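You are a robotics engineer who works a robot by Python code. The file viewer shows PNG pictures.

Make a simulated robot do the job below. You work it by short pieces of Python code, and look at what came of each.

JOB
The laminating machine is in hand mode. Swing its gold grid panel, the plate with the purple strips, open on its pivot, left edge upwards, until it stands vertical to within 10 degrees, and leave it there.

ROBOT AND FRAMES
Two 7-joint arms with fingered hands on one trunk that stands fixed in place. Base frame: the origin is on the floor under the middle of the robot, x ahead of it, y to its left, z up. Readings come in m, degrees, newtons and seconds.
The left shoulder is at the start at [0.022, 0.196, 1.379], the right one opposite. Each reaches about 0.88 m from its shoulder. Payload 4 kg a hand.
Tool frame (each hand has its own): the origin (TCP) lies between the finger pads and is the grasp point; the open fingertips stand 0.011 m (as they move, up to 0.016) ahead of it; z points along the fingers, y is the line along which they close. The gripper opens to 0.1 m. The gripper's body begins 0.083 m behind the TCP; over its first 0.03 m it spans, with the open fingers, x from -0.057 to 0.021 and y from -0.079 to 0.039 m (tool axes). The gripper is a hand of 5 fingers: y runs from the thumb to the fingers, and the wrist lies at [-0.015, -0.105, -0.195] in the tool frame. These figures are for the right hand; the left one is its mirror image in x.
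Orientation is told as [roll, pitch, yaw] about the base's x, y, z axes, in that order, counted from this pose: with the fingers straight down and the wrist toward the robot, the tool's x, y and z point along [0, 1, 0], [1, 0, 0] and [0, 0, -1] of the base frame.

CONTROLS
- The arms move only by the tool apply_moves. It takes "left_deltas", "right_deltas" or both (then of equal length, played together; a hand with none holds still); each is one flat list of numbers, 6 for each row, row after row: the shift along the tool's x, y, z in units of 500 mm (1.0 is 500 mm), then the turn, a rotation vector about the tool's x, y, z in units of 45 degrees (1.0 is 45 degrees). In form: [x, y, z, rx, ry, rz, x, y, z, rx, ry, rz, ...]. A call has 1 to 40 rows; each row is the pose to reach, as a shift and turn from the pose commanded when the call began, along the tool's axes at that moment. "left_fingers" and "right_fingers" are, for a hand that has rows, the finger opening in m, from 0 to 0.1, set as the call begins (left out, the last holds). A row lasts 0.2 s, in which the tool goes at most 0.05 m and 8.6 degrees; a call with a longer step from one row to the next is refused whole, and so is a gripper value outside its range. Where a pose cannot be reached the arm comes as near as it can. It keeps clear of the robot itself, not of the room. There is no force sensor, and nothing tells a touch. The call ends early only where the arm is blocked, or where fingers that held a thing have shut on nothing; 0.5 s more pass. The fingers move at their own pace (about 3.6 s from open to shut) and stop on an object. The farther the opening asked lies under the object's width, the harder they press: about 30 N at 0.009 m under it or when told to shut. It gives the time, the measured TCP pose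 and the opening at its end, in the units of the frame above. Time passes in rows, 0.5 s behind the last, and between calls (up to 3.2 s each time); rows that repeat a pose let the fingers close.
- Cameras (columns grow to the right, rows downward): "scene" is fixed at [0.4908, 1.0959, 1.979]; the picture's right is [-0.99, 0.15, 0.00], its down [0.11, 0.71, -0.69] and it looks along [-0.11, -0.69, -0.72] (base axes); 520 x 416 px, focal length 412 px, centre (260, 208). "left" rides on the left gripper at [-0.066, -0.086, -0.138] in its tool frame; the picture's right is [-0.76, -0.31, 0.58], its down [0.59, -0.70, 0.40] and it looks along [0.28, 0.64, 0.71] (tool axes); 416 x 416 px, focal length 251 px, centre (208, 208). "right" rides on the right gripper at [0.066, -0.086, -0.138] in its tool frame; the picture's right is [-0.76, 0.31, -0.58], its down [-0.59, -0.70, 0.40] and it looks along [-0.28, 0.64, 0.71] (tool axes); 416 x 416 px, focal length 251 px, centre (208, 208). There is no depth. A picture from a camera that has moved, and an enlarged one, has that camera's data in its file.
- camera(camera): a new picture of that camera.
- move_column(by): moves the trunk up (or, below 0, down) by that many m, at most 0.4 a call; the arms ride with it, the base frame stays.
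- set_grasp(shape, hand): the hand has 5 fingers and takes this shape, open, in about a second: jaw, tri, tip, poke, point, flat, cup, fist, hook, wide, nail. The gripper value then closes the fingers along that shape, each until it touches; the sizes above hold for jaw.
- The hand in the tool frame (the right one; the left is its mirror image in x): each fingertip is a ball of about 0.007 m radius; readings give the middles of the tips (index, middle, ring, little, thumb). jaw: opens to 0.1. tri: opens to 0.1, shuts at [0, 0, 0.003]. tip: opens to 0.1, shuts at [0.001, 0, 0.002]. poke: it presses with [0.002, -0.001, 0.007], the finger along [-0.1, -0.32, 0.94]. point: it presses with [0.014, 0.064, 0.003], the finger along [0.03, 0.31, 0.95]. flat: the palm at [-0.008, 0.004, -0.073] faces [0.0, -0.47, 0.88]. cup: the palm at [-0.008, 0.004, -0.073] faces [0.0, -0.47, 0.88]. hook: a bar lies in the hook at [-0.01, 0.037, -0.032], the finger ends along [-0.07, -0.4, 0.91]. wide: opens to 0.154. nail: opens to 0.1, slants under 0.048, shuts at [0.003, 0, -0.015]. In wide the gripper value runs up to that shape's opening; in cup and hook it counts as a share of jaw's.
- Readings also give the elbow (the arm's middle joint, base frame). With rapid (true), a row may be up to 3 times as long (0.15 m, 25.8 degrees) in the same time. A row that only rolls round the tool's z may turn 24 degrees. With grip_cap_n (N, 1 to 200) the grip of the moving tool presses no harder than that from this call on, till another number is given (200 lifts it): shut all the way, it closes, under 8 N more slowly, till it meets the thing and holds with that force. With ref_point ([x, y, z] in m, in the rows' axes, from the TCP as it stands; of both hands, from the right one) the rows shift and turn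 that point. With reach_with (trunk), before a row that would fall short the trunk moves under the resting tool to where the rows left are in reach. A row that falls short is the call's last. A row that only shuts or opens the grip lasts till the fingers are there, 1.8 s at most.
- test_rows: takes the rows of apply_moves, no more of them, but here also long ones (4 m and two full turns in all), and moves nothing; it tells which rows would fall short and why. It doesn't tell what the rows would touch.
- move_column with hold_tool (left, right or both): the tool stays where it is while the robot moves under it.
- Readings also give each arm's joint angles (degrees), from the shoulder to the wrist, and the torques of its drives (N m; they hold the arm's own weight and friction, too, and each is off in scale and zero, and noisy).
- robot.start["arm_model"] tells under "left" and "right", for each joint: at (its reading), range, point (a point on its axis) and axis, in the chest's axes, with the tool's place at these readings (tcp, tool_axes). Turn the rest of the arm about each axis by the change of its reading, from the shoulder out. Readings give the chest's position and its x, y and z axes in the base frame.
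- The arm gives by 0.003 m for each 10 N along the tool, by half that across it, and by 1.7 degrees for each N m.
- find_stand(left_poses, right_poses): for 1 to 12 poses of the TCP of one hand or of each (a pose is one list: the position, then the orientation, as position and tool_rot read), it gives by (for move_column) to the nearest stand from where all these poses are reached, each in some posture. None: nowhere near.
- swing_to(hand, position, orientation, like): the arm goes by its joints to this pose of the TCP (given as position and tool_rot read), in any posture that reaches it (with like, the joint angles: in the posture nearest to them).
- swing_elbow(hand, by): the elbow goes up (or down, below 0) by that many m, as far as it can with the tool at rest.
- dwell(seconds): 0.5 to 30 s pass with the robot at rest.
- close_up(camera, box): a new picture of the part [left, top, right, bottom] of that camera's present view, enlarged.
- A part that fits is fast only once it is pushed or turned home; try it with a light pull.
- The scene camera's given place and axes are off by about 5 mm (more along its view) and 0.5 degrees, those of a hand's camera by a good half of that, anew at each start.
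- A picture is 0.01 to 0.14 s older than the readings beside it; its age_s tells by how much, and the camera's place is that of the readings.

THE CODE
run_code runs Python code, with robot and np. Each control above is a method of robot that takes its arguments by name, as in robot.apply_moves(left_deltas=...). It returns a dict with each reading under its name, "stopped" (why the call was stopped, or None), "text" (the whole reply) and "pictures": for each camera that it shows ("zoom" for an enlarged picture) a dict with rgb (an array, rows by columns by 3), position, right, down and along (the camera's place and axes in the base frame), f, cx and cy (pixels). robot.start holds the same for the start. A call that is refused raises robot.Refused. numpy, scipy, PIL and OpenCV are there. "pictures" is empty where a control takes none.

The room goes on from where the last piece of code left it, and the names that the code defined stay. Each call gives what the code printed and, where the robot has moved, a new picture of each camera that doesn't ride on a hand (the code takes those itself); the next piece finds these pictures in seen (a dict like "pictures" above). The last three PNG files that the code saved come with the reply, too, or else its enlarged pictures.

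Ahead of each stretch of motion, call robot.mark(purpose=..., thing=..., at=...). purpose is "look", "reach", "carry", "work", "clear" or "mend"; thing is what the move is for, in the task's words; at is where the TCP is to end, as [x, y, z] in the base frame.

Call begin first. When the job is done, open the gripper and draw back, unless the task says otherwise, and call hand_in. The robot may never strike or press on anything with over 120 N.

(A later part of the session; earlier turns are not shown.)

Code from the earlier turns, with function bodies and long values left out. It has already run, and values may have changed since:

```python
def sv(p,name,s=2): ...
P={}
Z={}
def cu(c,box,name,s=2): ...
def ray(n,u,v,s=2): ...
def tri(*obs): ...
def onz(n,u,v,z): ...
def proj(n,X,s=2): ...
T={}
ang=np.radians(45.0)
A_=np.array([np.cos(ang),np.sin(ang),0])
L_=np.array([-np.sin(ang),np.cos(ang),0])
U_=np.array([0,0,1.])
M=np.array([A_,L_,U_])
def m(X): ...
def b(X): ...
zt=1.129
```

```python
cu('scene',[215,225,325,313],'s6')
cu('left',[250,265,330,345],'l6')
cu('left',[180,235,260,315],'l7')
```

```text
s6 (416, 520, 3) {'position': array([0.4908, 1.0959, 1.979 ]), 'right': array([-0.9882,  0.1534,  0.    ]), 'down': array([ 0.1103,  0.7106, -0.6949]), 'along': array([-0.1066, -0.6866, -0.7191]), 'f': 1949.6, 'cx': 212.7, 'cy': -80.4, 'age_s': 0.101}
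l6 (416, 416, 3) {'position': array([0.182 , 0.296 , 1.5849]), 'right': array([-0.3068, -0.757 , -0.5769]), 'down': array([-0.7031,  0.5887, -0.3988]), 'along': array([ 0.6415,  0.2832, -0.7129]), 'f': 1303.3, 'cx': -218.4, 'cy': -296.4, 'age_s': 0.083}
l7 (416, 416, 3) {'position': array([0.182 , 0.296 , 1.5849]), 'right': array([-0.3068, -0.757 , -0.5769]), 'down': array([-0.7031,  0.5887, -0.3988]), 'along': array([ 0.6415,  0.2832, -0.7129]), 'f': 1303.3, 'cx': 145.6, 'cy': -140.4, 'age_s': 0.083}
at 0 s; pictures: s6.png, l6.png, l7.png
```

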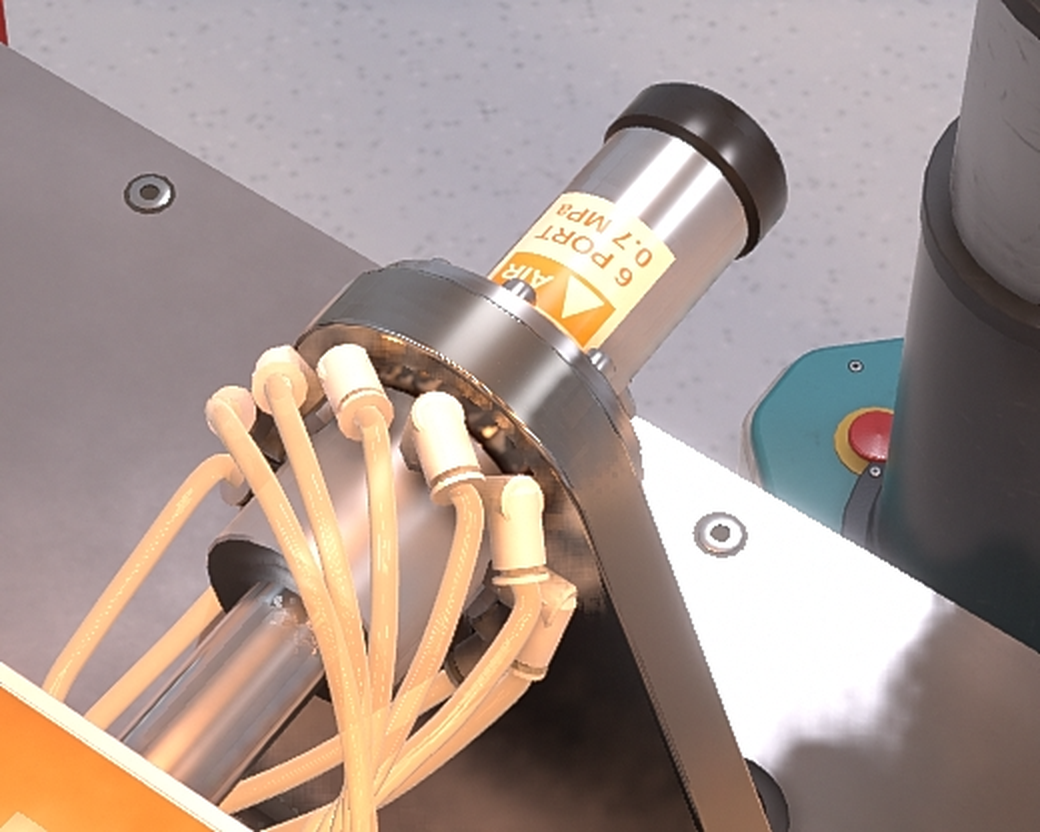

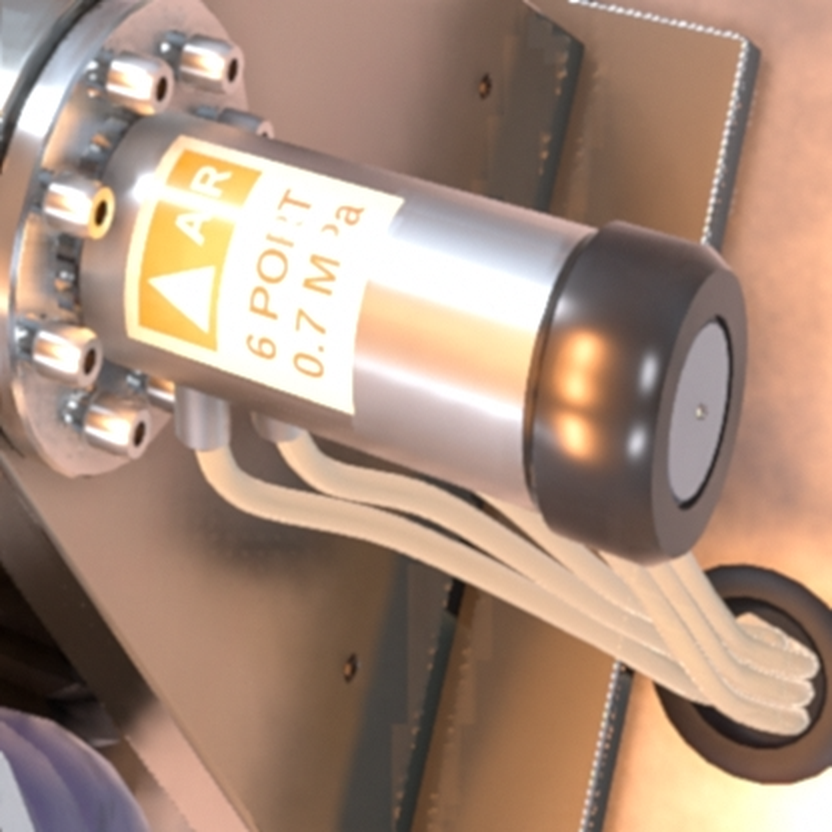

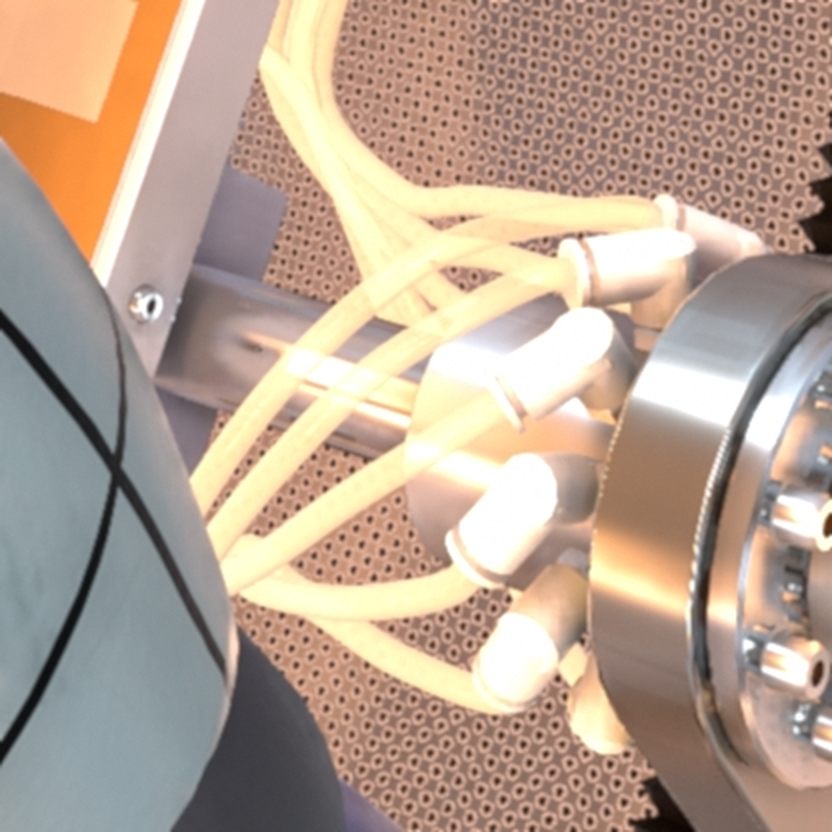

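```python
from scipy.optimize import least_squares
def fitcyl(obs,x0):
    R=[ray(*o) for o in obs]
    def f(x):
        out=[]
        for o,d in R:
            o=m(o)[1:];d=m(d)[1:];d=d/np.linalg.norm(d);w=x[:2]-o
            out.append(abs(w[0]*d[1]-w[1]*d[0])-x[2])
        return out
    s=least_squares(f,x0);return s.x,s.fun
print(fitcyl([('s6',605,143),('s6',495,267),('s6',738,258),('s6',640,372),('l6',400,173),('l6',590,226),('l6',350,446),('l6',520,505)],[0.06,1.08,0.025]))
print(fitcyl([('s6',240,600),('s6',125,735),('s6',315,695),('s6',235,790),('l7',220,272),('l7',310,298),('l7',190,400),('l7',350,452)],[0.06,1.08,0.015]))
print('cap',m(onz('l6',701,411,1.078)))
# screws on the bar
for o in [('l7',147,303),('l5',688,228),('l1',408,532),('l1',345,712),('l5',586,628),('l5',500,641),('l5',530,642),('l5',470,828),('l5',415,828),('r1',273,521),('r1',270,545),('r1',27,492),('r1',27,535)]:
    oo,d=ray(*o);oo=m(oo);d=m(d)
    print(o,oo+d*(0.753-oo[0])/d[0],oo+d*(0.759-oo[0])/d[0])
# console
print('console base',m(onz('s3',258,374,0.804)),m(onz('s3',793,696,0.804)))
for z in [0.9,0.95,1.0,1.05,1.1,1.15,1.2,1.25,1.3,1.35]:
    print(z,'cons corner',m(onz('s3',318,190,z)),'beamR',m(onz('s3',484,311,z)),'beamL',m(onz('s3',696,425,z)),'beamR far',m(onz('s3',196,830,z)))
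for z in [0.9,0.95,1.0,1.05,1.1,1.15,1.2,1.25,1.3,1.35]:
    print(z,'roller',m(onz('l3',215,605,z)),m(onz('l3',385,828,z)),'beam',m(onz('l3',108,700,z)),m(onz('l3',195,828,z)),m(onz('l3',172,645,z)))
cu('left',[0,326,90,416],'l8')
cu('left',[0,110,120,230],'l9')
cu('scene',[350,280,470,376],'s7')
```

```text
(array([0.0625, 1.0839, 0.0252]), array([ 0.0005,  0.0001,  0.0003,  0.0001, -0.0004, -0.0002, -0.0001, -0.0004]))
(array([0.0634, 1.0863, 0.0154]), array([ 0.0006, -0.0005, -0.0001,  0.0003, -0.0002,  0.    ,  0.0003, -0.0004]))
cap [0.4714 0.0622 1.078 ]
('l7', 147, 303) [0.753  0.0615 1.113 ] [0.759  0.0612 1.1061]
('l5', 688, 228) [0.753  0.2615 1.1131] [0.759  0.2641 1.1063]
('l1', 408, 532) [ 0.753  -0.1336  1.114 ] [ 0.759  -0.1367  1.1072]
('l1', 345, 712) [ 0.753  -0.0353  1.1149] [ 0.759  -0.037   1.1081]
('l5', 586, 628) [0.753  0.351  1.1013] [0.759  0.3549 1.0943]
('l5', 500, 641) [0.753  0.3505 1.1283] [0.759  0.3544 1.1217]
('l5', 530, 642) [0.753  0.3519 1.1185] [0.759  0.3558 1.1117]
('l5', 470, 828) [0.753  0.3903 1.1172] [0.759  0.3948 1.1104]
('l5', 415, 828) [0.753  0.3874 1.1346] [0.759  0.3918 1.1281]
('r1', 273, 521) [ 0.753  -0.3199  1.1363] [ 0.759  -0.3217  1.1294]
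('r1', 270, 545) [ 0.753  -0.3209  1.1193] [ 0.759  -0.3227  1.1122]
('r1', 27, 492) [ 0.753  -0.2296  1.1322] [ 0.759  -0.2301  1.1252]
('r1', 27, 535) [ 0.753  -0.2296  1.1048] [ 0.759  -0.2302  1.0975]
console base [0.4221 0.2844 0.804 ] [0.4247 0.6361 0.804 ]
0.9 cons corner [0.3355 0.2663 0.9   ] beamR [0.3565 0.3902 0.9   ] beamL [0.3548 0.5233 0.9   ] beamR far [0.733  0.3904 0.9   ]
0.95 cons corner [0.3719 0.2738 0.95  ] beamR [0.392 0.392 0.95 ] beamL [0.3904 0.5189 0.95  ] beamR far [0.751  0.3922 0.95  ]
1.0 cons corner [0.4084 0.2812 1.    ] beamR [0.4274 0.3937 1.    ] beamL [0.4259 0.5145 1.    ] beamR far [0.769  0.3939 1.    ]
1.05 cons corner [0.4448 0.2887 1.05  ] beamR [0.4629 0.3955 1.05  ] beamL [0.4615 0.51   1.05  ] beamR far [0.7871 0.3956 1.05  ]
1.1 cons corner [0.4813 0.2962 1.1   ] beamR [0.4984 0.3972 1.1   ] beamL [0.497  0.5056 1.1   ] beamR far [0.8051 0.3974 1.1   ]
1.15 cons corner [0.5177 0.3037 1.15  ] beamR [0.5338 0.399  1.15  ] beamL [0.5326 0.5012 1.15  ] beamR far [0.8231 0.3991 1.15  ]
1.2 cons corner [0.5542 0.3112 1.2   ] beamR [0.5693 0.4007 1.2   ] beamL [0.5681 0.4968 1.2   ] beamR far [0.8411 0.4008 1.2   ]
1.25 cons corner [0.5906 0.3187 1.25  ] beamR [0.6048 0.4024 1.25  ] beamL [0.6037 0.4923 1.25  ] beamR far [0.8592 0.4026 1.25  ]
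1.3 cons corner [0.627  0.3262 1.3   ] beamR [0.6403 0.4042 1.3   ] beamL [0.6392 0.4879 1.3   ] beamR far [0.8772 0.4043 1.3   ]
1.35 cons corner [0.6635 0.3337 1.35  ] beamR [0.6757 0.4059 1.35  ] beamL [0.6748 0.4835 1.35  ] beamR far [0.8952 0.406  1.35  ]
0.9 roller [1.4576 0.6527 0.9   ] [1.1534 0.6482 0.9   ] beam [1.5525 0.7723 0.9   ] [1.3598 0.7625 0.9   ] [1.4939 0.7008 0.9   ]
0.95 roller [1.3758 0.6109 0.95  ] [1.0939 0.6068 0.95  ] beam [1.4639 0.7218 0.95  ] [1.2852 0.7127 0.95  ] [1.4095 0.6555 0.95  ]
1.0 roller [1.2941 0.5692 1.    ] [1.0344 0.5654 1.    ] beam [1.3752 0.6713 1.    ] [1.2106 0.6629 1.    ] [1.3251 0.6102 1.    ]
1.05 roller [1.2124 0.5274 1.05  ] [0.9748 0.5239 1.05  ] beam [1.2865 0.6208 1.05  ] [1.136  0.6131 1.05  ] [1.2408 0.5649 1.05  ]
1.1 roller [1.1306 0.4856 1.1   ] [0.9153 0.4825 1.1   ] beam [1.1979 0.5703 1.1   ] [1.0614 0.5634 1.1   ] [1.1564 0.5197 1.1   ]
1.15 roller [1.0489 0.4439 1.15  ] [0.8558 0.441  1.15  ] beam [1.1092 0.5198 1.15  ] [0.9868 0.5136 1.15  ] [1.072  0.4744 1.15  ]
1.2 roller [0.9672 0.4021 1.2   ] [0.7962 0.3996 1.2   ] beam [1.0205 0.4693 1.2   ] [0.9122 0.4638 1.2   ] [0.9876 0.4291 1.2   ]
1.25 roller [0.8854 0.3603 1.25  ] [0.7367 0.3582 1.25  ] beam [0.9319 0.4188 1.25  ] [0.8376 0.414  1.25  ] [0.9032 0.3838 1.25  ]
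1.3 roller [0.8037 0.3186 1.3   ] [0.6772 0.3167 1.3   ] beam [0.8432 0.3683 1.3   ] [0.763  0.3642 1.3   ] [0.8188 0.3386 1.3   ]
1.35 roller [0.722  0.2768 1.35  ] [0.6177 0.2753 1.35  ] beam [0.7545 0.3178 1.35  ] [0.6884 0.3145 1.35  ] [0.7344 0.2933 1.35  ]
l8 (416, 416, 3) {'position': array([0.182 , 0.296 , 1.5849]), 'right': array([-0.3068, -0.757 , -0.5769]), 'down': array([-0.7031,  0.5887, -0.3988]), 'along': array([ 0.6415,  0.2832, -0.7129]), 'f': 1158.5, 'cx': 961.4, 'cy': -545.4, 'age_s': 0.083}
l9 (416, 416, 3) {'position': array([0.182 , 0.296 , 1.5849]), 'right': array([-0.3068, -0.757 , -0.5769]), 'down': array([-0.7031,  0.5887, -0.3988]), 'along': array([ 0.6415,  0.2832, -0.7129]), 'f': 868.9, 'cx': 721.1, 'cy': 339.7, 'age_s': 0.083}
s7 (416, 520, 3) {'position': array([0.4908, 1.0959, 1.979 ]), 'right': array([-0.9882,  0.1534,  0.    ]), 'down': array([ 0.1103,  0.7106, -0.6949]), 'along': array([-0.1066, -0.6866, -0.7191]), 'f': 1787.2, 'cx': -390.0, 'cy': -312.0, 'age_s': 0.101}
at 0 s; pictures: l8.png, l9.png, s7.png
```

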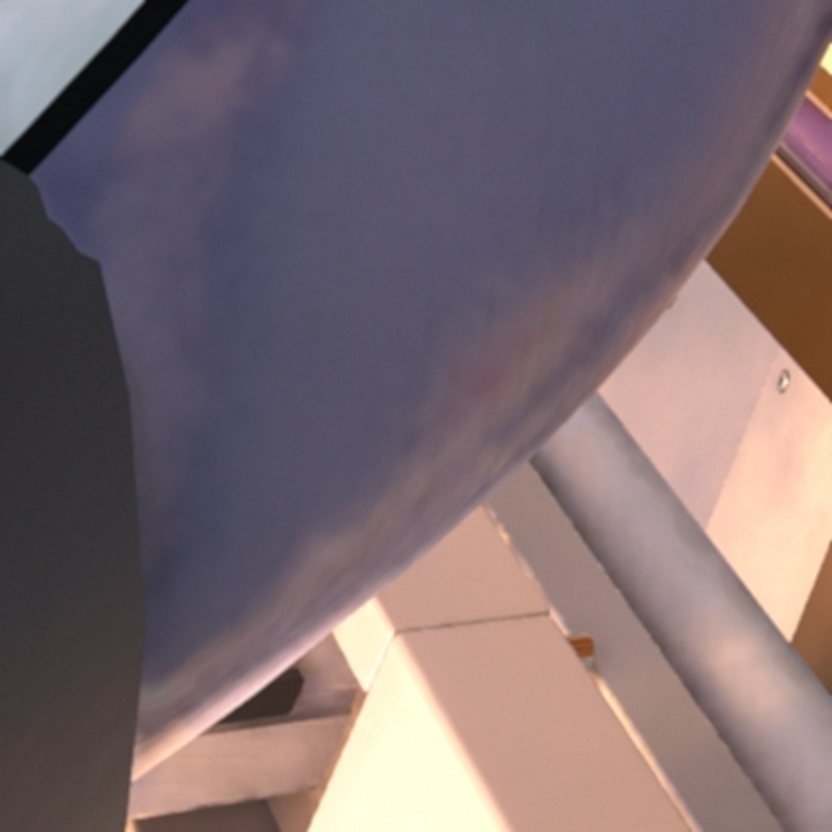

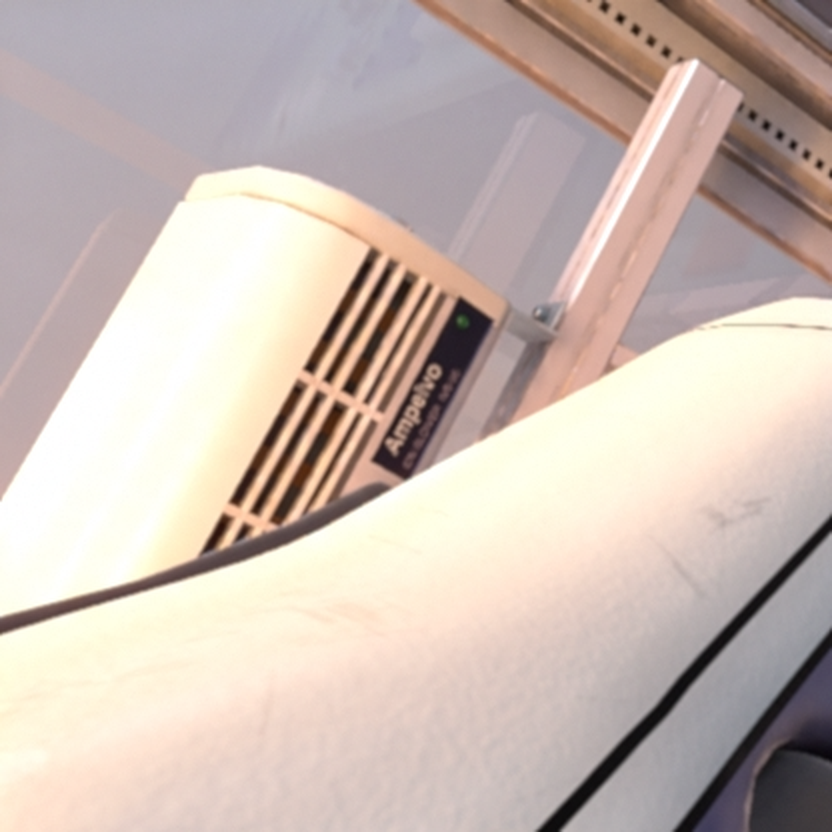

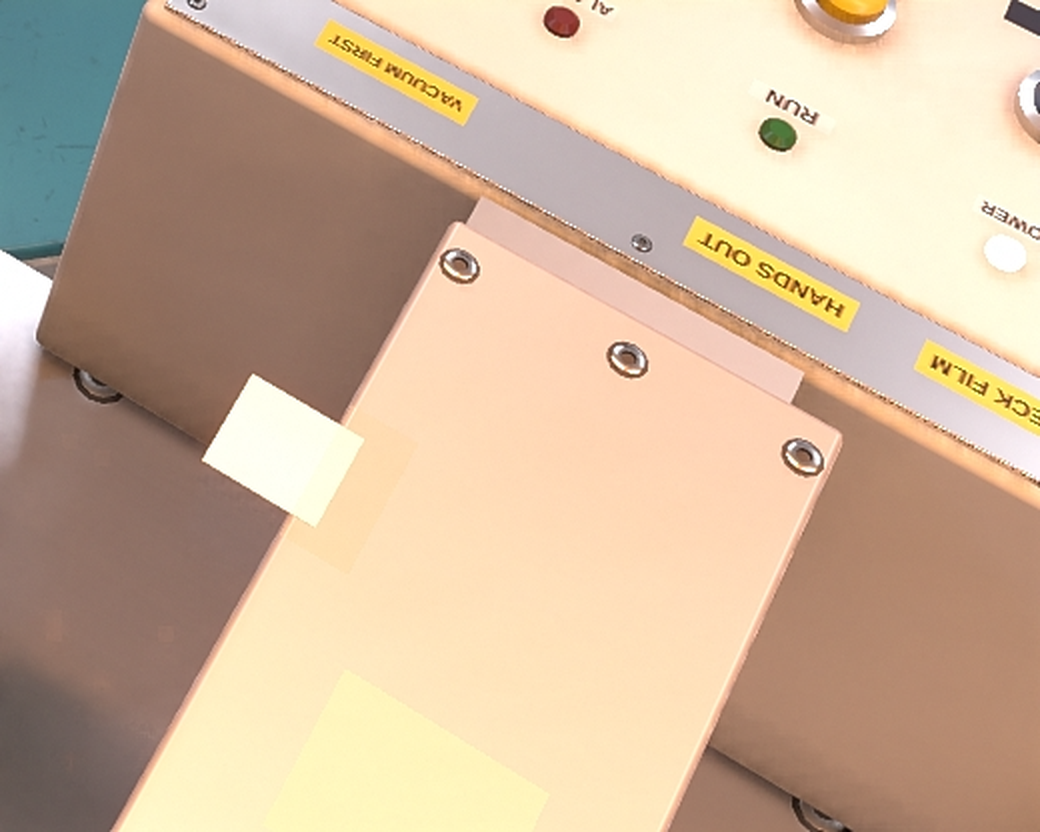

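```python
from scipy.spatial.transform import Rotation as Ro, Slerp
AM=robot.start['arm_model']['left']
q0=np.array(AM['at']);RNG=np.array(AM['range']);PT=np.array(AM['point']);AX=np.array(AM['axis']);AX/=np.linalg.norm(AX,axis=1)[:,None]
TCP0=np.array(AM['tcp']);TA0=np.array(AM['tool_axes']).T
CP=np.array(robot.start['chest position']);CA=np.array(robot.start['chest axes']).T
def fk(q):
    R=np.eye(3);t=np.zeros(3);pts=[]
    for i in range(7):
        pts.append(R@PT[i]+t)
        Ri=Ro.from_rotvec(AX[i]*np.radians(q[i]-q0[i])).as_matrix()
        t=t+R@(PT[i]-Ri@PT[i]);R=R@Ri
    return CP+CA@(R@TCP0+t),CA@R@TA0,np.array([CP+CA@p for p in pts])
R00=np.array([[0,1,0],[1,0,0],[0,0,-1.]]).T
def rot2R(rpy): return Ro.from_euler('xyz',rpy,degrees=True).as_matrix()@R00
def R2rot(R): return Ro.from_matrix(R@R00.T).as_euler('xyz',degrees=True)
def ik(p,R,qs,w=1e-4):
    def f(q):
        pp,RR,_=fk(q);return np.r_[pp-p,0.3*Ro.from_matrix(RR@R.T).as_rotvec(),w*np.radians(q-qs)*10]
    s=least_squares(f,np.clip(qs,RNG[:,0]+.01,RNG[:,1]-.01),bounds=(RNG[:,0],RNG[:,1]),x_scale=50)
    return s.x,np.linalg.norm(s.fun[:6])
print(fk(q0)[0],fk(q0)[2][3])
PIV=b([0.785,0.063,1.085])
def grasp(th,vg=0.28,yaw=10,ug=0.787,zg=1.120):
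    z=b([np.cos(np.radians(yaw)),np.sin(np.radians(yaw)),0]);y=-U_;x=np.cross(y,z)
    R=np.array([x,y,z]).T;p=b([ug,vg,zg])
    Q=Ro.from_rotvec(A_*np.radians(th)).as_matrix()
    return PIV+Q@(p-PIV),Q@R
print(m(grasp(90)[0]))
rng=np.random.default_rng(0)
for th in [0,90]:
    p,R=grasp(th);sol=[]
    for k in range(30):
        q,e=ik(p,R,rng.uniform(RNG[:,0],RNG[:,1]) if k else q0)
        if e<2e-3: sol.append((np.abs(q-q0).sum(),q,m(fk(q)[2][3])))
    sol.sort(key=lambda s:s[0])
    print(th)
    for s in sol: print(round(s[0]),s[1].round(0),s[2].round(3))
```

```text
[0.2668 0.3637 1.4479] [-0.0627  0.5199  1.4666]
[0.787 0.028 1.302]
0
368 [  1. 106. -47.  97.  18. -37. -59.] [0.406 0.348 1.451]
378 [-35. 124. -36.  97.   2. -33. -16.] [0.45  0.247 1.507]
487 [ 50.   8.  84.  98. -14. -65. 133.] [ 0.391 -0.003  1.165]
493 [ -42.   65.   37.   97.   23.  -53. -114.] [0.33  0.399 1.267]
496 [ 71.   9. 101.  98. -21. -59. 109.] [ 0.434 -0.039  1.264]
508 [ -21.   49.   37.   97.   19.  -61. -137.] [0.309 0.355 1.175]
512 [106.  25. 128.  98. -23. -43.  61.] [0.48  0.033 1.444]
521 [ 56.   8.  89.  98. 164.  64. -53.] [ 0.403 -0.018  1.189]
521 [ 56.   8.  89.  98. 164.  64. -53.] [ 0.403 -0.018  1.189]
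556 [   5.   27.   50.   97.    8.  -68. -172.] [0.311 0.217 1.087]
567 [ 80.  11. 108.  98. 157.  55. -81.] [ 0.45  -0.038  1.308]
611 [ 100.   21.  123.   98.  156.   46. -109.] [0.476 0.007 1.416]
618 [ 103.   22.  126.   98.  157.   44. -114.] [0.478 0.019 1.43 ]
630 [  -7.  108.  -43.   98. -164.   36.  127.] [0.413 0.336 1.463]
640 [ 112.   29.  131.   98.  159.   40. -129.] [0.481 0.06  1.467]
650 [ -12.   42.   40.   98. -164.   64.   32.] [0.304 0.317 1.137]
650 [ -12.   42.   40.   98. -164.   64.   32.] [0.304 0.317 1.137]
650 [ -12.   42.   40.   98. -164.   64.   32.] [0.304 0.317 1.137]
658 [ -31.   57.   36.   98. -158.   57.   55.] [0.318 0.383 1.221]
661 [ 106.  104. -128.   98. -156.   47.   86.] [0.357 0.401 1.346]
677 [ -49.   68.   39.   98. -156.   51.   72.] [0.337 0.403 1.291]
90
387 [ 32.  46. -22.  92. 132.  97. -11.] [0.432 0.185 1.184]
413 [ 30.  12.  17.  92. 100.  63. -28.] [0.344 0.044 1.104]
426 [ 33.   3.  25.  92.  92.  54. -29.] [0.326 0.001 1.107]
429 [ 66.  63. -78.  92. 164. 112.  13.] [0.48  0.213 1.311]
429 [ 66.  63. -78.  92. 164. 112.  13.] [0.48  0.213 1.311]
440 [ 39.  -6.  37.  92.  81.  42. -28.] [ 0.307 -0.053  1.127]
442 [ 40.  -7.  38.  92.  80.  41. -28.] [ 0.305 -0.057  1.129]
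448 [  35.   50.  -28.   92.  -43. -100.  172.] [0.441 0.195 1.202]
448 [  35.   50.  -28.   92.  -43. -100.  172.] [0.441 0.195 1.202]
448 [  35.   50.  -28.   92.  -43. -100.  172.] [0.441 0.195 1.202]
448 [  35.   50.  -28.   92.  -43. -100.  172.] [0.441 0.195 1.202]
448 [  35.   50.  -28.   92.  -43. -100.  172.] [0.441 0.195 1.202]
457 [ 51. -17.  57.  92.  55.  26. -16.] [ 0.291 -0.121  1.18 ]
477 [ 28.  27.   2.  92. -67. -79. 157.] [0.382 0.116 1.121]
486 [ 66. -23.  77.  92.   5.  17.  22.] [ 0.291 -0.163  1.249]
523 [  76.   64.  -92.   92.  -10. -113. -162.] [0.485 0.209 1.335]
550 [ 113.   -3.  147.   92.   81.  -62. -100.] [ 0.385 -0.107  1.488]
629 [  44.  -12.   46.   92. -109.  -34.  155.] [ 0.297 -0.088  1.149]
667 [ -58.  147.    5.   92. -134.   98.   62.] [0.47  0.07  1.506]
670 [ -58.  145.    8.   92. -136.  100.   61.] [0.474 0.08  1.501]
699 [  55.  -20.   63.   92. -137.  -22.  172.] [ 0.289 -0.137  1.2  ]
756 [ 109.   56. -139.   92. -164.  112.   39.] [0.493 0.17  1.424]
756 [ 109.   56. -139.   92. -164.  112.   39.] [0.493 0.17  1.424]
769 [ 113.   52. -147.   92. -158.  110.   44.] [0.492 0.156 1.442]
771 [113.  -3. 147.  92. -99.  62.  80.] [ 0.385 -0.108  1.488]
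at 0 s; pictures: none, as the robot has not moved
```

```python
def grasp(th,vg=0.28,yaw=0,ug=0.787,zg=1.120,s=-1,pitch=0,back=0):
    z=b([np.cos(np.radians(yaw)),np.sin(np.radians(yaw)),0]);y=s*U_;x=np.cross(y,z)
    R=np.array([x,y,z]).T;p=b([ug,vg,zg])-back*z
    R=Ro.from_rotvec(np.cross(U_,z)*np.radians(pitch)).as_matrix()@R
    Q=Ro.from_rotvec(A_*np.radians(th)).as_matrix()
    return PIV+Q@(p-PIV),Q@R
p0,R0,_=fk(q0)
def lerp(a,bb,n):
    S=Slerp([0,1],Ro.from_matrix([a[1],bb[1]]))
    return [(a[0]+(bb[0]-a[0])*t,S(t).as_matrix()) for t in np.arange(1,n+1)/n]
def sim(path,q,every=3):
    for i,(p,R) in enumerate(path):
        q,e=ik(p,R,q);pts=fk(q)[2]
        if i%every==every-1: print(i,round(e,4),q.round(0),'elb',m(pts[3]).round(2),'wr',m(pts[5]).round(2),'tcp',m(p).round(2))
    return q
for s,yaw,pitch in [(-1,0,0),(-1,15,0),(1,0,0),(1,15,0),(1,15,15)]:
    print('----',s,yaw,pitch)
    kw=dict(s=s,yaw=yaw,pitch=pitch)
    pre=grasp(0,back=0.09,**kw)
    print('rot',np.degrees(Ro.from_matrix(pre[1]@R0.T).magnitude()))
    path=lerp((p0,R0),pre,20)+lerp(pre,grasp(0,**kw),4)+[grasp(t,**kw) for t in np.linspace(0,90,17)[1:]]
    sim(path,q0,4)
```

```text
---- -1 0 0
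rot 148.59802274783118
3 0.0 [ 63. 112. -27. 128. 104. -88.  -1.] elb [0.32 0.42 1.46] wr [0.42 0.15 1.59] tcp [0.5  0.11 1.38]
7 0.0 [ 62. 116. -42. 132.  90. -79. -29.] elb [0.3  0.42 1.46] wr [0.45 0.15 1.52] tcp [0.55 0.15 1.32]
11 0.0 [ 57. 120. -59. 134.  69. -65. -51.] elb [0.29 0.43 1.47] wr [0.46 0.16 1.43] tcp [0.6  0.2  1.25]
15 0.0 [ 51. 119. -76. 129.  39. -50. -63.] elb [0.3  0.42 1.48] wr [0.48 0.2  1.33] tcp [0.65 0.24 1.19]
19 0.0 [ 50. 113. -94. 115.   3. -37. -64.] elb [0.33 0.41 1.45] wr [0.5  0.27 1.23] tcp [0.7  0.28 1.12]
23 0.0 [ 46. 104. -84.  97.  16. -29. -77.] elb [0.37 0.39 1.42] wr [0.59 0.27 1.23] tcp [0.79 0.28 1.12]
27 0.0 [  43.  104.  -67.  105.   29.  -54. -108.] elb [0.37 0.38 1.43] wr [0.59 0.2  1.29] tcp [0.79 0.25 1.2 ]
31 0.0 [  45.   94.  -56.  107.   24.  -83. -132.] elb [0.41 0.36 1.39] wr [0.59 0.11 1.33] tcp [0.79 0.19 1.26]
35 0.0 [  53.   78.  -55.  104.    6. -103. -158.] elb [0.45 0.3  1.33] wr [0.59 0.01 1.33] tcp [0.79 0.11 1.3 ]
39 0.0 [  73.   65.  -82.   95.   -5. -112. -172.] elb [0.48 0.22 1.33] wr [ 0.59 -0.08  1.29] tcp [0.79 0.03 1.3 ]
---- -1 15 0
rot 138.58880721598356
3 0.0 [ 59. 110. -23. 127. 104. -90.   2.] elb [0.33 0.41 1.46] wr [0.43 0.14 1.59] tcp [0.5  0.11 1.38]
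7 0.0 [ 55. 112. -35. 129.  91. -86. -23.] elb [0.33 0.41 1.46] wr [0.47 0.13 1.52] tcp [0.55 0.14 1.32]
11 0.0 [ 48. 113. -47. 130.  71. -76. -42.] elb [0.34 0.4  1.47] wr [0.49 0.12 1.43] tcp [0.6  0.18 1.25]
15 0.0 [ 38. 111. -60. 127.  45. -66. -53.] elb [0.35 0.39 1.47] wr [0.5  0.15 1.33] tcp [0.65 0.22 1.19]
19 0.0 [ 29. 106. -71. 117.  16. -57. -59.] elb [0.38 0.38 1.44] wr [0.52 0.19 1.23] tcp [0.7  0.26 1.12]
23 0.0 [ 29.  99. -65.  97.  24. -46. -72.] elb [0.4  0.37 1.41] wr [0.6  0.22 1.23] tcp [0.79 0.28 1.12]
27 0.0 [ 31.  97. -54. 102.  24. -72. -97.] elb [0.4  0.36 1.4 ] wr [0.6  0.15 1.27] tcp [0.79 0.25 1.2 ]
31 0.0 [  38.   85.  -49.  103.   11.  -95. -123.] elb [0.43 0.33 1.35] wr [0.6  0.07 1.29] tcp [0.79 0.19 1.26]
35 0.0 [  48.   72.  -54.   98.   -9. -107. -149.] elb [0.46 0.27 1.3 ] wr [ 0.6  -0.01  1.28] tcp [0.79 0.11 1.3 ]
39 0.0 [  55.   61.  -65.   90.  -27. -110. -168.] elb [0.47 0.21 1.28] wr [ 0.6  -0.08  1.24] tcp [0.79 0.03 1.3 ]
---- 1 0 0
rot 98.41816997728846
3 0.0 [ 83. 129. -48. 141.  93. -61.  27.] elb [0.21 0.46 1.43] wr [0.37 0.21 1.54] tcp [0.5  0.11 1.38]
7 0.0116 [ 79. 143. -78. 144.  44. -25.  50.] elb [0.14 0.46 1.44] wr [0.38 0.25 1.42] tcp [0.55 0.15 1.32]
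11 0.0 [ 112.  147. -116.  138.  -14.  -22.   72.] elb [0.13 0.45 1.27] wr [0.39 0.27 1.28] tcp [0.6  0.2  1.25]
15 0.0 [ 124.  145. -137.  117.  -91.  -34.  136.] elb [0.15 0.42 1.21] wr [0.43 0.29 1.15] tcp [0.65 0.24 1.19]
19 0.0139 [ 149.  147. -147.   84. -124.  -53.  165.] elb [0.21 0.36 1.13] wr [0.5  0.31 1.03] tcp [0.7  0.28 1.12]
23 0.0103 [ 168.  145. -147.   67. -137.  -48.  172.] elb [0.28 0.3  1.11] wr [0.59 0.29 1.02] tcp [0.79 0.28 1.12]
27 0.0 [ 160.  139. -142.   80. -143.  -36.  162.] elb [0.28 0.34 1.14] wr [0.59 0.3  1.11] tcp [0.79 0.25 1.2 ]
31 0.0 [ 154.  133. -138.   93. -149.  -18.  153.] elb [0.29 0.37 1.17] wr [0.59 0.28 1.2 ] tcp [0.79 0.19 1.26]
35 0.0 [ 154.  124. -140.  103. -156.    1.  146.] elb [0.32 0.37 1.21] wr [0.59 0.22 1.27] tcp [0.79 0.11 1.3 ]
39 0.0101 [ 152.  108. -147.  107. -164.   17.  149.] elb [0.38 0.37 1.29] wr [0.59 0.14 1.32] tcp [0.79 0.03 1.3 ]
---- 1 15 0
rot 104.47564619639117
3 0.0 [ 80. 128. -45. 143.  89. -63.  33.] elb [0.22 0.46 1.44] wr [0.36 0.19 1.54] tcp [0.5  0.11 1.38]
7 0.0306 [ 60. 142. -69. 144.  21. -27.  82.] elb [0.17 0.44 1.52] wr [0.39 0.23 1.43] tcp [0.55 0.14 1.32]
11 0.0 [ 113.  141. -121.  143.  -21.  -42.   73.] elb [0.16 0.45 1.27] wr [0.38 0.22 1.28] tcp [0.6  0.18 1.25]
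15 0.0 [ 134.  147. -144.  122.  -74.  -43.  106.] elb [0.17 0.4  1.17] wr [0.43 0.22 1.14] tcp [0.65 0.22 1.19]
19 0.0562 [ 150.  147. -147.   93. -106.  -50.  139.] elb [0.21 0.35 1.13] wr [0.51 0.27 1.06] tcp [0.7  0.26 1.12]
23 0.0214 [ 170.  147. -147.   70. -125.  -48.  153.] elb [0.28 0.28 1.1 ] wr [0.59 0.26 1.03] tcp [0.79 0.28 1.12]
27 0.0 [ 167.  144. -146.   80. -132.  -40.  138.] elb [0.28 0.3  1.11] wr [0.59 0.26 1.09] tcp [0.79 0.25 1.2 ]
31 0.0 [ 164.  139. -144.   92. -138.  -26.  125.] elb [0.29 0.33 1.13] wr [0.59 0.24 1.16] tcp [0.79 0.19 1.26]
35 0.0 [ 166.  134. -147.  100. -145.   -9.  114.] elb [0.31 0.33 1.15] wr [0.59 0.2  1.23] tcp [0.79 0.11 1.3 ]
39 0.0331 [ 170.  133. -147.  107. -115.   15.   68.] elb [0.33 0.32 1.16] wr [0.58 0.17 1.28] tcp [0.79 0.03 1.3 ]
---- 1 15 15
rot 93.20266468885386
3 0.0 [ 78. 126. -43. 141.  92. -66.  33.] elb [0.23 0.45 1.44] wr [0.37 0.19 1.55] tcp [0.5  0.11 1.38]
7 0.0206 [ 60. 141. -64. 144.  41. -31.  69.] elb [0.17 0.44 1.52] wr [0.39 0.22 1.44] tcp [0.55 0.14 1.32]
11 0.0028 [  85.  131. -103.  144.  -13.  -51.   91.] elb [0.21 0.47 1.39] wr [0.39 0.22 1.31] tcp [0.6  0.18 1.25]
15 0.0 [ 102.  122. -135.  128.  -47.  -68.  112.] elb [0.26 0.45 1.33] wr [0.43 0.22 1.19] tcp [0.65 0.22 1.19]
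19 0.0 [  84.   87. -147.  102.  -35. -108.  149.] elb [0.42 0.35 1.35] wr [0.49 0.22 1.07] tcp [0.7  0.26 1.12]
23 0.0 [  83.   81. -145.   83.  -29.  -95.  157.] elb [0.44 0.32 1.35] wr [0.57 0.24 1.07] tcp [0.79 0.28 1.12]
27 0.0 [  92.   95. -136.   93.  -49.  -84.  122.] elb [0.39 0.37 1.36] wr [0.57 0.23 1.14] tcp [0.79 0.25 1.2 ]
31 0.0 [  94.   99. -125.  102.  -56.  -70.   91.] elb [0.38 0.39 1.36] wr [0.57 0.2  1.2 ] tcp [0.79 0.19 1.26]
35 0.0 [  95.   96. -118.  107.  -52.  -59.   61.] elb [0.39 0.37 1.36] wr [0.57 0.15 1.24] tcp [0.79 0.11 1.3 ]
39 0.0 [  96.   88. -116.  108.  -41.  -54.   32.] elb [0.42 0.34 1.37] wr [0.57 0.08 1.26] tcp [0.79 0.03 1.3 ]
at 0 s; pictures: none, as the robot has not moved
```

```python
def rows(cur,path):
    out=[]
    for p,R in path:
        out+=list(cur[1].T@(p-cur[0])/0.5)+list(np.degrees(Ro.from_matrix(cur[1].T@R).as_rotvec())/45)
    return [float(x) for x in out]
cur=(np.array(robot.start['left_position']),rot2R(robot.start['left_tool_rot']))
for s,yaw,pitch in [(-1,0,0),(-1,15,0),(-1,15,-12),(-1,0,-12),(1,0,0),(1,0,15),(1,15,15)]:
    kw=dict(s=s,yaw=yaw,pitch=pitch)
    pre=grasp(0,back=0.09,**kw)
    path=lerp(cur,pre,20)+lerp(pre,grasp(0,**kw),4)+[grasp(t,**kw) for t in np.linspace(0,96,17)[1:]]
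    r=robot.test_rows(left_deltas=rows(cur,path))
    print('---',kw,r)
    sim(path,q0,8)
```

```text
107.   22.  -86. -136.] elb [0.41 0.35 1.38] wr [0.59 0.09 1.33] tcp [0.79 0.18 1.27]
39 0.0 [  81.   61.  -95.   92.   -3. -113. -172.] elb [0.49 0.19 1.35] wr [ 0.59 -0.1   1.27] tcp [0.79 0.01 1.3 ]
--- {'s': -1, 'yaw': 15, 'pitch': 0} {'stopped': None, 'text': 'every row is in reach\nleft fingertips at the last pose, as now bent (base frame): [[0.513, 0.597, 1.31], [0.516, 0.606, 1.295], [0.514, 0.608, 1.278], [0.505, 0.595, 1.257], [0.595, 0.521, 1.293]]', 'every row is in reach': '', 'left fingertips at the last pose, as now bent (base frame)': [[0.513, 0.597, 1.31], [0.516, 0.606, 1.295], [0.514, 0.608, 1.278], [0.505, 0.595, 1.257], [0.595, 0.521, 1.293]], 'pictures': {}}
7 0.0 [ 55. 111. -35. 129.  91. -85. -22.] elb [0.33 0.41 1.46] wr [0.47 0.12 1.52] tcp [0.55 0.14 1.32]
15 0.0 [ 38. 111. -59. 127.  45. -66. -53.] elb [0.35 0.39 1.47] wr [0.5  0.15 1.33] tcp [0.65 0.22 1.19]
23 0.0 [ 29.  99. -65.  97.  24. -46. -72.] elb [0.4  0.37 1.41] wr [0.6  0.22 1.23] tcp [0.79 0.28 1.12]
31 0.0 [  39.   83.  -48.  102.    8.  -97. -127.] elb [0.43 0.32 1.34] wr [0.6  0.06 1.29] tcp [0.79 0.18 1.27]
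39 0.0 [  58.   58.  -69.   87.  -30. -110. -172.] elb [0.48 0.19 1.28] wr [ 0.6  -0.09  1.22] tcp [0.79 0.01 1.3 ]
--- {'s': -1, 'yaw': 15, 'pitch': -12} {'stopped': None, 'text': 'every row is in reach\nleft fingertips at the last pose, as now bent (base frame): [[0.522, 0.604, 1.313], [0.526, 0.612, 1.298], [0.524, 0.615, 1.281], [0.511, 0.604, 1.261], [0.586, 0.514, 1.29]]', 'every row is in reach': '', 'left fingertips at the last pose, as now bent (base frame)': [[0.522, 0.604, 1.313], [0.526, 0.612, 1.298], [0.524, 0.615, 1.281], [0.511, 0.604, 1.261], [0.586, 0.514, 1.29]], 'pictures': {}}
7 0.0 [ 50. 111. -31. 131.  85. -88. -17.] elb [0.34 0.4  1.47] wr [0.45 0.11 1.51] tcp [0.55 0.14 1.32]
15 0.0 [ 28. 109. -56. 130.  30. -73. -40.] elb [0.37 0.38 1.47] wr [0.48 0.13 1.3 ] tcp [0.65 0.22 1.19]
23 0.0 [ 19.  97. -61.  97.   3. -53. -54.] elb [0.4  0.36 1.4 ] wr [0.59 0.21 1.18] tcp [0.79 0.28 1.12]
31 0.0 [  26.   88.  -44.  105.   -1.  -89. -119.] elb [0.42 0.34 1.36] wr [0.59 0.09 1.26] tcp [0.79 0.18 1.27]
39 0.0 [  51.   65.  -64.   95.  -32.  -99. -172.] elb [0.46 0.24 1.28] wr [ 0.59 -0.05  1.22] tcp [0.79 0.01 1.3 ]
--- {'s': -1, 'yaw': 0, 'pitch': -12} {'stopped': None, 'text': 'every row is in reach\nleft fingertips at the last pose, as now bent (base frame): [[0.523, 0.606, 1.31], [0.524, 0.611, 1.293], [0.519, 0.611, 1.276], [0.503, 0.596, 1.262], [0.586, 0.513, 1.292]]', 'every row is in reach': '', 'left fingertips at the last pose, as now bent (base frame)': [[0.523, 0.606, 1.31], [0.524, 0.611, 1.293], [0.519, 0.611, 1.276], [0.503, 0.596, 1.262], [0.586, 0.513, 1.292]], 'pictures': {}}
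7 0.0 [ 58. 116. -40. 135.  84. -80. -23.] elb [0.31 0.42 1.47] wr [0.44 0.13 1.51] tcp [0.55 0.15 1.32]
15 0.0 [ 43. 117. -77. 132.  17. -56. -42.] elb [0.32 0.41 1.48] wr [0.46 0.19 1.29] tcp [0.65 0.24 1.19]
23 0.0 [ 40. 101. -86.  97. -15. -37. -46.] elb [0.38 0.38 1.41] wr [0.57 0.27 1.18] tcp [0.79 0.28 1.12]
31 0.0 [  35.   98.  -54.  110.   12.  -74. -124.] elb [0.4  0.37 1.41] wr [0.57 0.13 1.3 ] tcp [0.79 0.18 1.27]
39 0.0 [  82.   69.  -97.  101.   -5. -103. -172.] elb [0.48 0.24 1.35] wr [ 0.57 -0.05  1.28] tcp [0.79 0.01 1.3 ]
--- {'s': 1, 'yaw': 0, 'pitch': 0} {'stopped': None, 'text': 'left hand would fall short: row 6, 7, 8, 9, 10, 11, 12, 13, 20, 21, 24, 39, 40 (row 6: joint 4 at its end (1 is at the shoulder); short by 0.016 m and 4.0 degrees; another posture of the arm reaches the last pose; with reach_with the robot looks for a place from which the rows are in reach)\nleft fingertips at the last pose, as now bent (base frame): [[0.59, 0.522, 1.287], [0.596, 0.522, 1.303], [0.595, 0.517, 1.32], [0.578, 0.505, 1.336], [0.513, 0.603, 1.304]]', 'left hand would fall short': 'row 6, 7, 8, 9, 10, 11, 12, 13, 20, 21, 24, 39, 40 (row 6: joint 4 at its end (1 is at the shoulder); short by 0.016 m and 4.0 degrees; another posture of the arm reaches the last pose; with reach_with the robot looks for a place from which the rows are in reach)', 'left fingertips at the last pose, as now bent (base frame)': [[0.59, 0.522, 1.287], [0.596, 0.522, 1.303], [0.595, 0.517, 1.32], [0.578, 0.505, 1.336], [0.513, 0.603, 1.304]], 'pictures': {}}
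7 0.0121 [ 78. 142. -78. 144.  42. -24.  52.] elb [0.14 0.46 1.44] wr [0.38 0.25 1.42] tcp [0.55 0.15 1.32]
15 0.0 [ 125.  145. -137.  117.  -91.  -34.  136.] elb [0.15 0.42 1.21] wr [0.43 0.29 1.14] tcp [0.65 0.24 1.19]
23 0.0103 [ 168.  145. -147.   67. -137.  -48.  172.] elb [0.28 0.3  1.11] wr [0.59 0.29 1.02] tcp [0.79 0.28 1.12]
31 0.0 [ 154.  132. -138.   95. -150.  -16.  151.] elb [0.29 0.37 1.18] wr [0.59 0.27 1.21] tcp [0.79 0.18 1.27]
39 0.0162 [ 148.  101. -147.  108. -164.   20.  151.] elb [0.39 0.37 1.32] wr [0.59 0.12 1.34] tcp [0.79 0.01 1.3 ]
--- {'s': 1, 'yaw': 0, 'pitch': 15} {'stopped': None, 'text': 'left hand would fall short: row 8, 9 (row 8: joint 4 at its end (1 is at the shoulder); short by 0.022 m and 4.0 degrees; another posture of the arm reaches the last pose; with reach_with the robot looks for a place from which the rows are in reach)\nleft fingertips at the last pose, as now bent (base frame): [[0.599, 0.533, 1.287], [0.604, 0.535, 1.304], [0.604, 0.529, 1.32], [0.59, 0.513, 1.335], [0.504, 0.592, 1.304]]', 'left hand would fall short': 'row 8, 9 (row 8: joint 4 at its end (1 is at the shoulder); short by 0.022 m and 4.0 degrees; another posture of the arm reaches the last pose; with reach_with the robot looks for a place from which the rows are in reach)', 'left fingertips at the last pose, as now bent (base frame)': [[0.599, 0.533, 1.287], [0.604, 0.535, 1.304], [0.604, 0.529, 1.32], [0.59, 0.513, 1.335], [0.504, 0.592, 1.304]], 'pictures': {}}
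7 0.0043 [ 88. 138. -76. 144.  60. -39.  38.] elb [0.16 0.47 1.4 ] wr [0.38 0.24 1.43] tcp [0.55 0.15 1.32]
15 0.0 [ 124.  147. -130.  123.  -54.  -23.  104.] elb [0.15 0.43 1.21] wr [0.43 0.28 1.19] tcp [0.65 0.24 1.19]
23 0.0 [ 157.  141. -147.   79. -113.  -33.  156.] elb [0.26 0.34 1.14] wr [0.57 0.29 1.07] tcp [0.79 0.28 1.12]
31 0.0 [ 170.  144. -134.  105. -145.   14.  132.] elb [0.29 0.3  1.11] wr [0.57 0.23 1.25] tcp [0.79 0.18 1.27]
39 0.0542 [ 149.   95. -147.  111. -164.   40.  159.] elb [0.41 0.36 1.36] wr [0.58 0.09 1.37] tcp [0.79 0.01 1.3 ]
--- {'s': 1, 'yaw': 15, 'pitch': 15} {'stopped': None, 'text': 'left hand would fall short: row 6, 7, 8, 9, 10, 11, 12, 13, 14, 15, 16, 17, 18, 19, 20, 21 (row 6: joint 4 at its end (1 is at the shoulder); short by 0.017 m and 4.0 degrees; another posture of the arm reaches the last pose; with reach_with the robot looks for a place from which the rows are in reach)\nleft fingertips at the last pose, as now bent (base frame): [[0.6, 0.534, 1.291], [0.602, 0.532, 1.308], [0.599, 0.524, 1.323], [0.583, 0.505, 1.332], [0.504, 0.592, 1.301]]', 'left hand would fall short': 'row 6, 7, 8, 9, 10, 11, 12, 13, 14, 15, 16, 17, 18, 19, 20, 21 (row 6: joint 4 at its end (1 is at the shoulder); short by 0.017 m and 4.0 degrees; another posture of the arm reaches the last pose; with reach_with the robot looks for a place from which the rows are in reach)', 'left fingertips at the last pose, as now bent (base frame)': [[0.6, 0.534, 1.291], [0.602, 0.532, 1.308], [0.599, 0.524, 1.323], [0.583, 0.505, 1.332], [0.504, 0.592, 1.301]], 'pictures': {}}
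7 0.0211 [ 59. 141. -64. 144.  40. -31.  70.] elb [0.18 0.44 1.52] wr [0.39 0.22 1.44] tcp [0.55 0.14 1.32]
15 0.0 [ 101.  122. -134.  128.  -47.  -68.  113.] elb [0.26 0.45 1.33] wr [0.43 0.22 1.19] tcp [0.65 0.22 1.19]
23 0.0 [  83.   81. -145.   83.  -29.  -95.  157.] elb [0.44 0.32 1.35] wr [0.57 0.24 1.07] tcp [0.79 0.28 1.12]
31 0.0 [  94.   99. -123.  103.  -56.  -68.   87.] elb [0.38 0.39 1.36] wr [0.57 0.19 1.2 ] tcp [0.79 0.18 1.27]
39 0.0 [  96.   85. -117.  107.  -38.  -53.   24.] elb [0.43 0.32 1.37] wr [0.57 0.06 1.26] tcp [0.79 0.01 1.3 ]
at 0 s; pictures: scene
```

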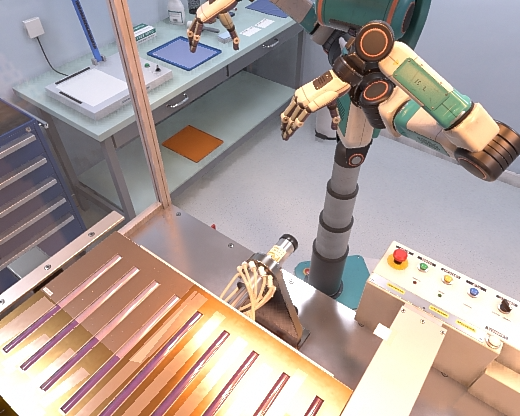

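```python
def prof(n,k=3):
    w=np.minimum(1,np.minimum(np.arange(1,n+1),np.arange(n,0,-1))/(k+0.0));return np.cumsum(w)/w.sum()
KW=dict(s=-1,yaw=15,pitch=0,vg=0.315)
pre=grasp(0,back=0.095,**KW)
S=Slerp([0,1],Ro.from_matrix([cur[1],pre[1]]))
a0=m(cur[0]);a2=m(pre[0]);a1=np.array([0.57,0.25,1.25])
path=[(b((1-t)**2*a0+2*t*(1-t)*a1+t*t*a2),S(min(t,1)).as_matrix()) for t in prof(21)]
full=path+lerp(pre,grasp(0,**KW),3)+[grasp(t,**KW) for t in np.linspace(0,94,14)[1:]]+[grasp(90,back=x,**KW) for x in (0,0.04,0.08)]
t=robot.test_rows(left_deltas=rows(cur,full));print(t['text'][:400])
sim(full,q0,3)
if 'every row' in t['text']:
    robot.mark(purpose='reach',thing='gold grid panel',at=pre[0].tolist())
    r=robot.apply_moves(left_deltas=rows(cur,path));print(r['text']);cur=pre
    for c in ['left']:
        p=robot.camera(camera=c)['pictures'][c];Z['pre']=p;sv(p,'pre.png')
```

```text
every row is in reach
left fingertips at the last pose, as now bent (base frame): [[0.442, 0.559, 1.323], [0.446, 0.567, 1.308], [0.446, 0.568, 1.291], [0.438, 0.553, 1.271], [0.525, 0.483, 1.318]]
2 0.0 [ 66. 113. -24. 128. 110. -88.  13.] elb [0.31 0.42 1.46] wr [0.41 0.16 1.61] tcp [0.47 0.1  1.41]
5 0.0 [ 67. 117. -39. 129. 102. -85. -12.] elb [0.29 0.43 1.46] wr [0.44 0.17 1.56] tcp [0.51 0.15 1.35]
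8 0.0 [ 64. 120. -50. 130.  89. -79. -32.] elb [0.28 0.43 1.46] wr [0.47 0.17 1.5 ] tcp [0.55 0.2  1.29]
11 0.0 [ 59. 120. -61. 130.  72. -70. -47.] elb [0.29 0.43 1.47] wr [0.48 0.18 1.43] tcp [0.59 0.23 1.24]
14 0.0 [ 52. 118. -71. 128.  52. -62. -55.] elb [0.31 0.42 1.47] wr [0.49 0.19 1.35] tcp [0.63 0.26 1.19]
17 0.0 [ 46. 113. -80. 122.  29. -56. -59.] elb [0.33 0.41 1.46] wr [0.5  0.21 1.27] tcp [0.67 0.28 1.15]
20 0.0 [ 43. 109. -85. 116.  14. -53. -61.] elb [0.35 0.4  1.44] wr [0.51 0.23 1.23] tcp [0.7  0.29 1.12]
23 0.0 [ 43. 101. -80.  95.  23. -41. -74.] elb [0.38 0.38 1.41] wr [0.6  0.25 1.23] tcp [0.79 0.31 1.12]
26 0.0 [ 44. 101. -68. 102.  25. -67. -98.] elb [0.38 0.38 1.41] wr [0.6  0.19 1.28] tcp [0.79 0.28 1.21]
29 0.0 [  48.   91.  -59.  104.   16.  -91. -122.] elb [0.41 0.35 1.38] wr [0.6  0.1  1.32] tcp [0.79 0.22 1.28]
32 0.0 [  55.   78.  -60.  101.   -3. -106. -147.] elb [0.45 0.29 1.33] wr [0.6  0.01 1.31] tcp [0.79 0.14 1.33]
35 0.0 [  62.   65.  -69.   93.  -21. -111. -168.] elb [0.48 0.22 1.31] wr [ 0.6  -0.07  1.28] tcp [0.79 0.04 1.34]
38 0.0063 [  55.   64.  -64.  100.  -27. -115. -172.] elb [0.47 0.23 1.29] wr [ 0.57 -0.07  1.26] tcp [0.75 0.03 1.33]
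clock: 5.3
left_position: [0.286, 0.696, 1.12]
left_tool_rot: [-111.9, 89.8, 128.0]
left_opening: 0.0997
left_shape: jaw
left_fingertips: [[-0.0057, 0.0547, 0.0005], [0.0106, 0.0573, 0.005], [0.028, 0.058, -0.0004], [0.0428, 0.0529, -0.0209], [0.0003, -0.0572, 0.003]]
left_joint angles: [44.0, 109.1, -85.8, 116.5, 13.8, -52.8, -61.2]
left_joint torques: [2.72, 12.59, 6.22, -0.36, -0.54, -0.56, -0.05]
left_elbow: [-0.0319, 0.5299, 1.4419]
right_position: [0.4504, 0.0287, 1.49]
right_tool_rot: [-0.1, 0.0, 0.0]
right_opening: 0.0999
right_shape: jaw
right_fingertips: [[0.0057, 0.055, 0.0001], [-0.0111, 0.0572, 0.0035], [-0.0277, 0.0571, -0.0004], [-0.0435, 0.0525, -0.021], [-0.0003, -0.0583, 0.0028]]
right_joint angles: [124.6, 18.9, -78.2, 94.9, -91.7, 101.1, -104.4]
right_joint torques: [14.08, 0.18, 7.39, -2.4, -0.69, -0.27, 0.01]
right_elbow: [0.2972, -0.2807, 1.5723]
left joints allow a turn about the tool's z of: [100.0, -80.0]
trunk travel left (down, up): [-0.576, 0.171]
chest position: [0.0015, 0.0012, 1.3794]
chest axes: [[1.0, -0.0001, -0.0075], [0.0001, 1.0, -0.0002], [0.0075, 0.0002, 1.0]]
at 5 s; pictures: scene, pre.png
```

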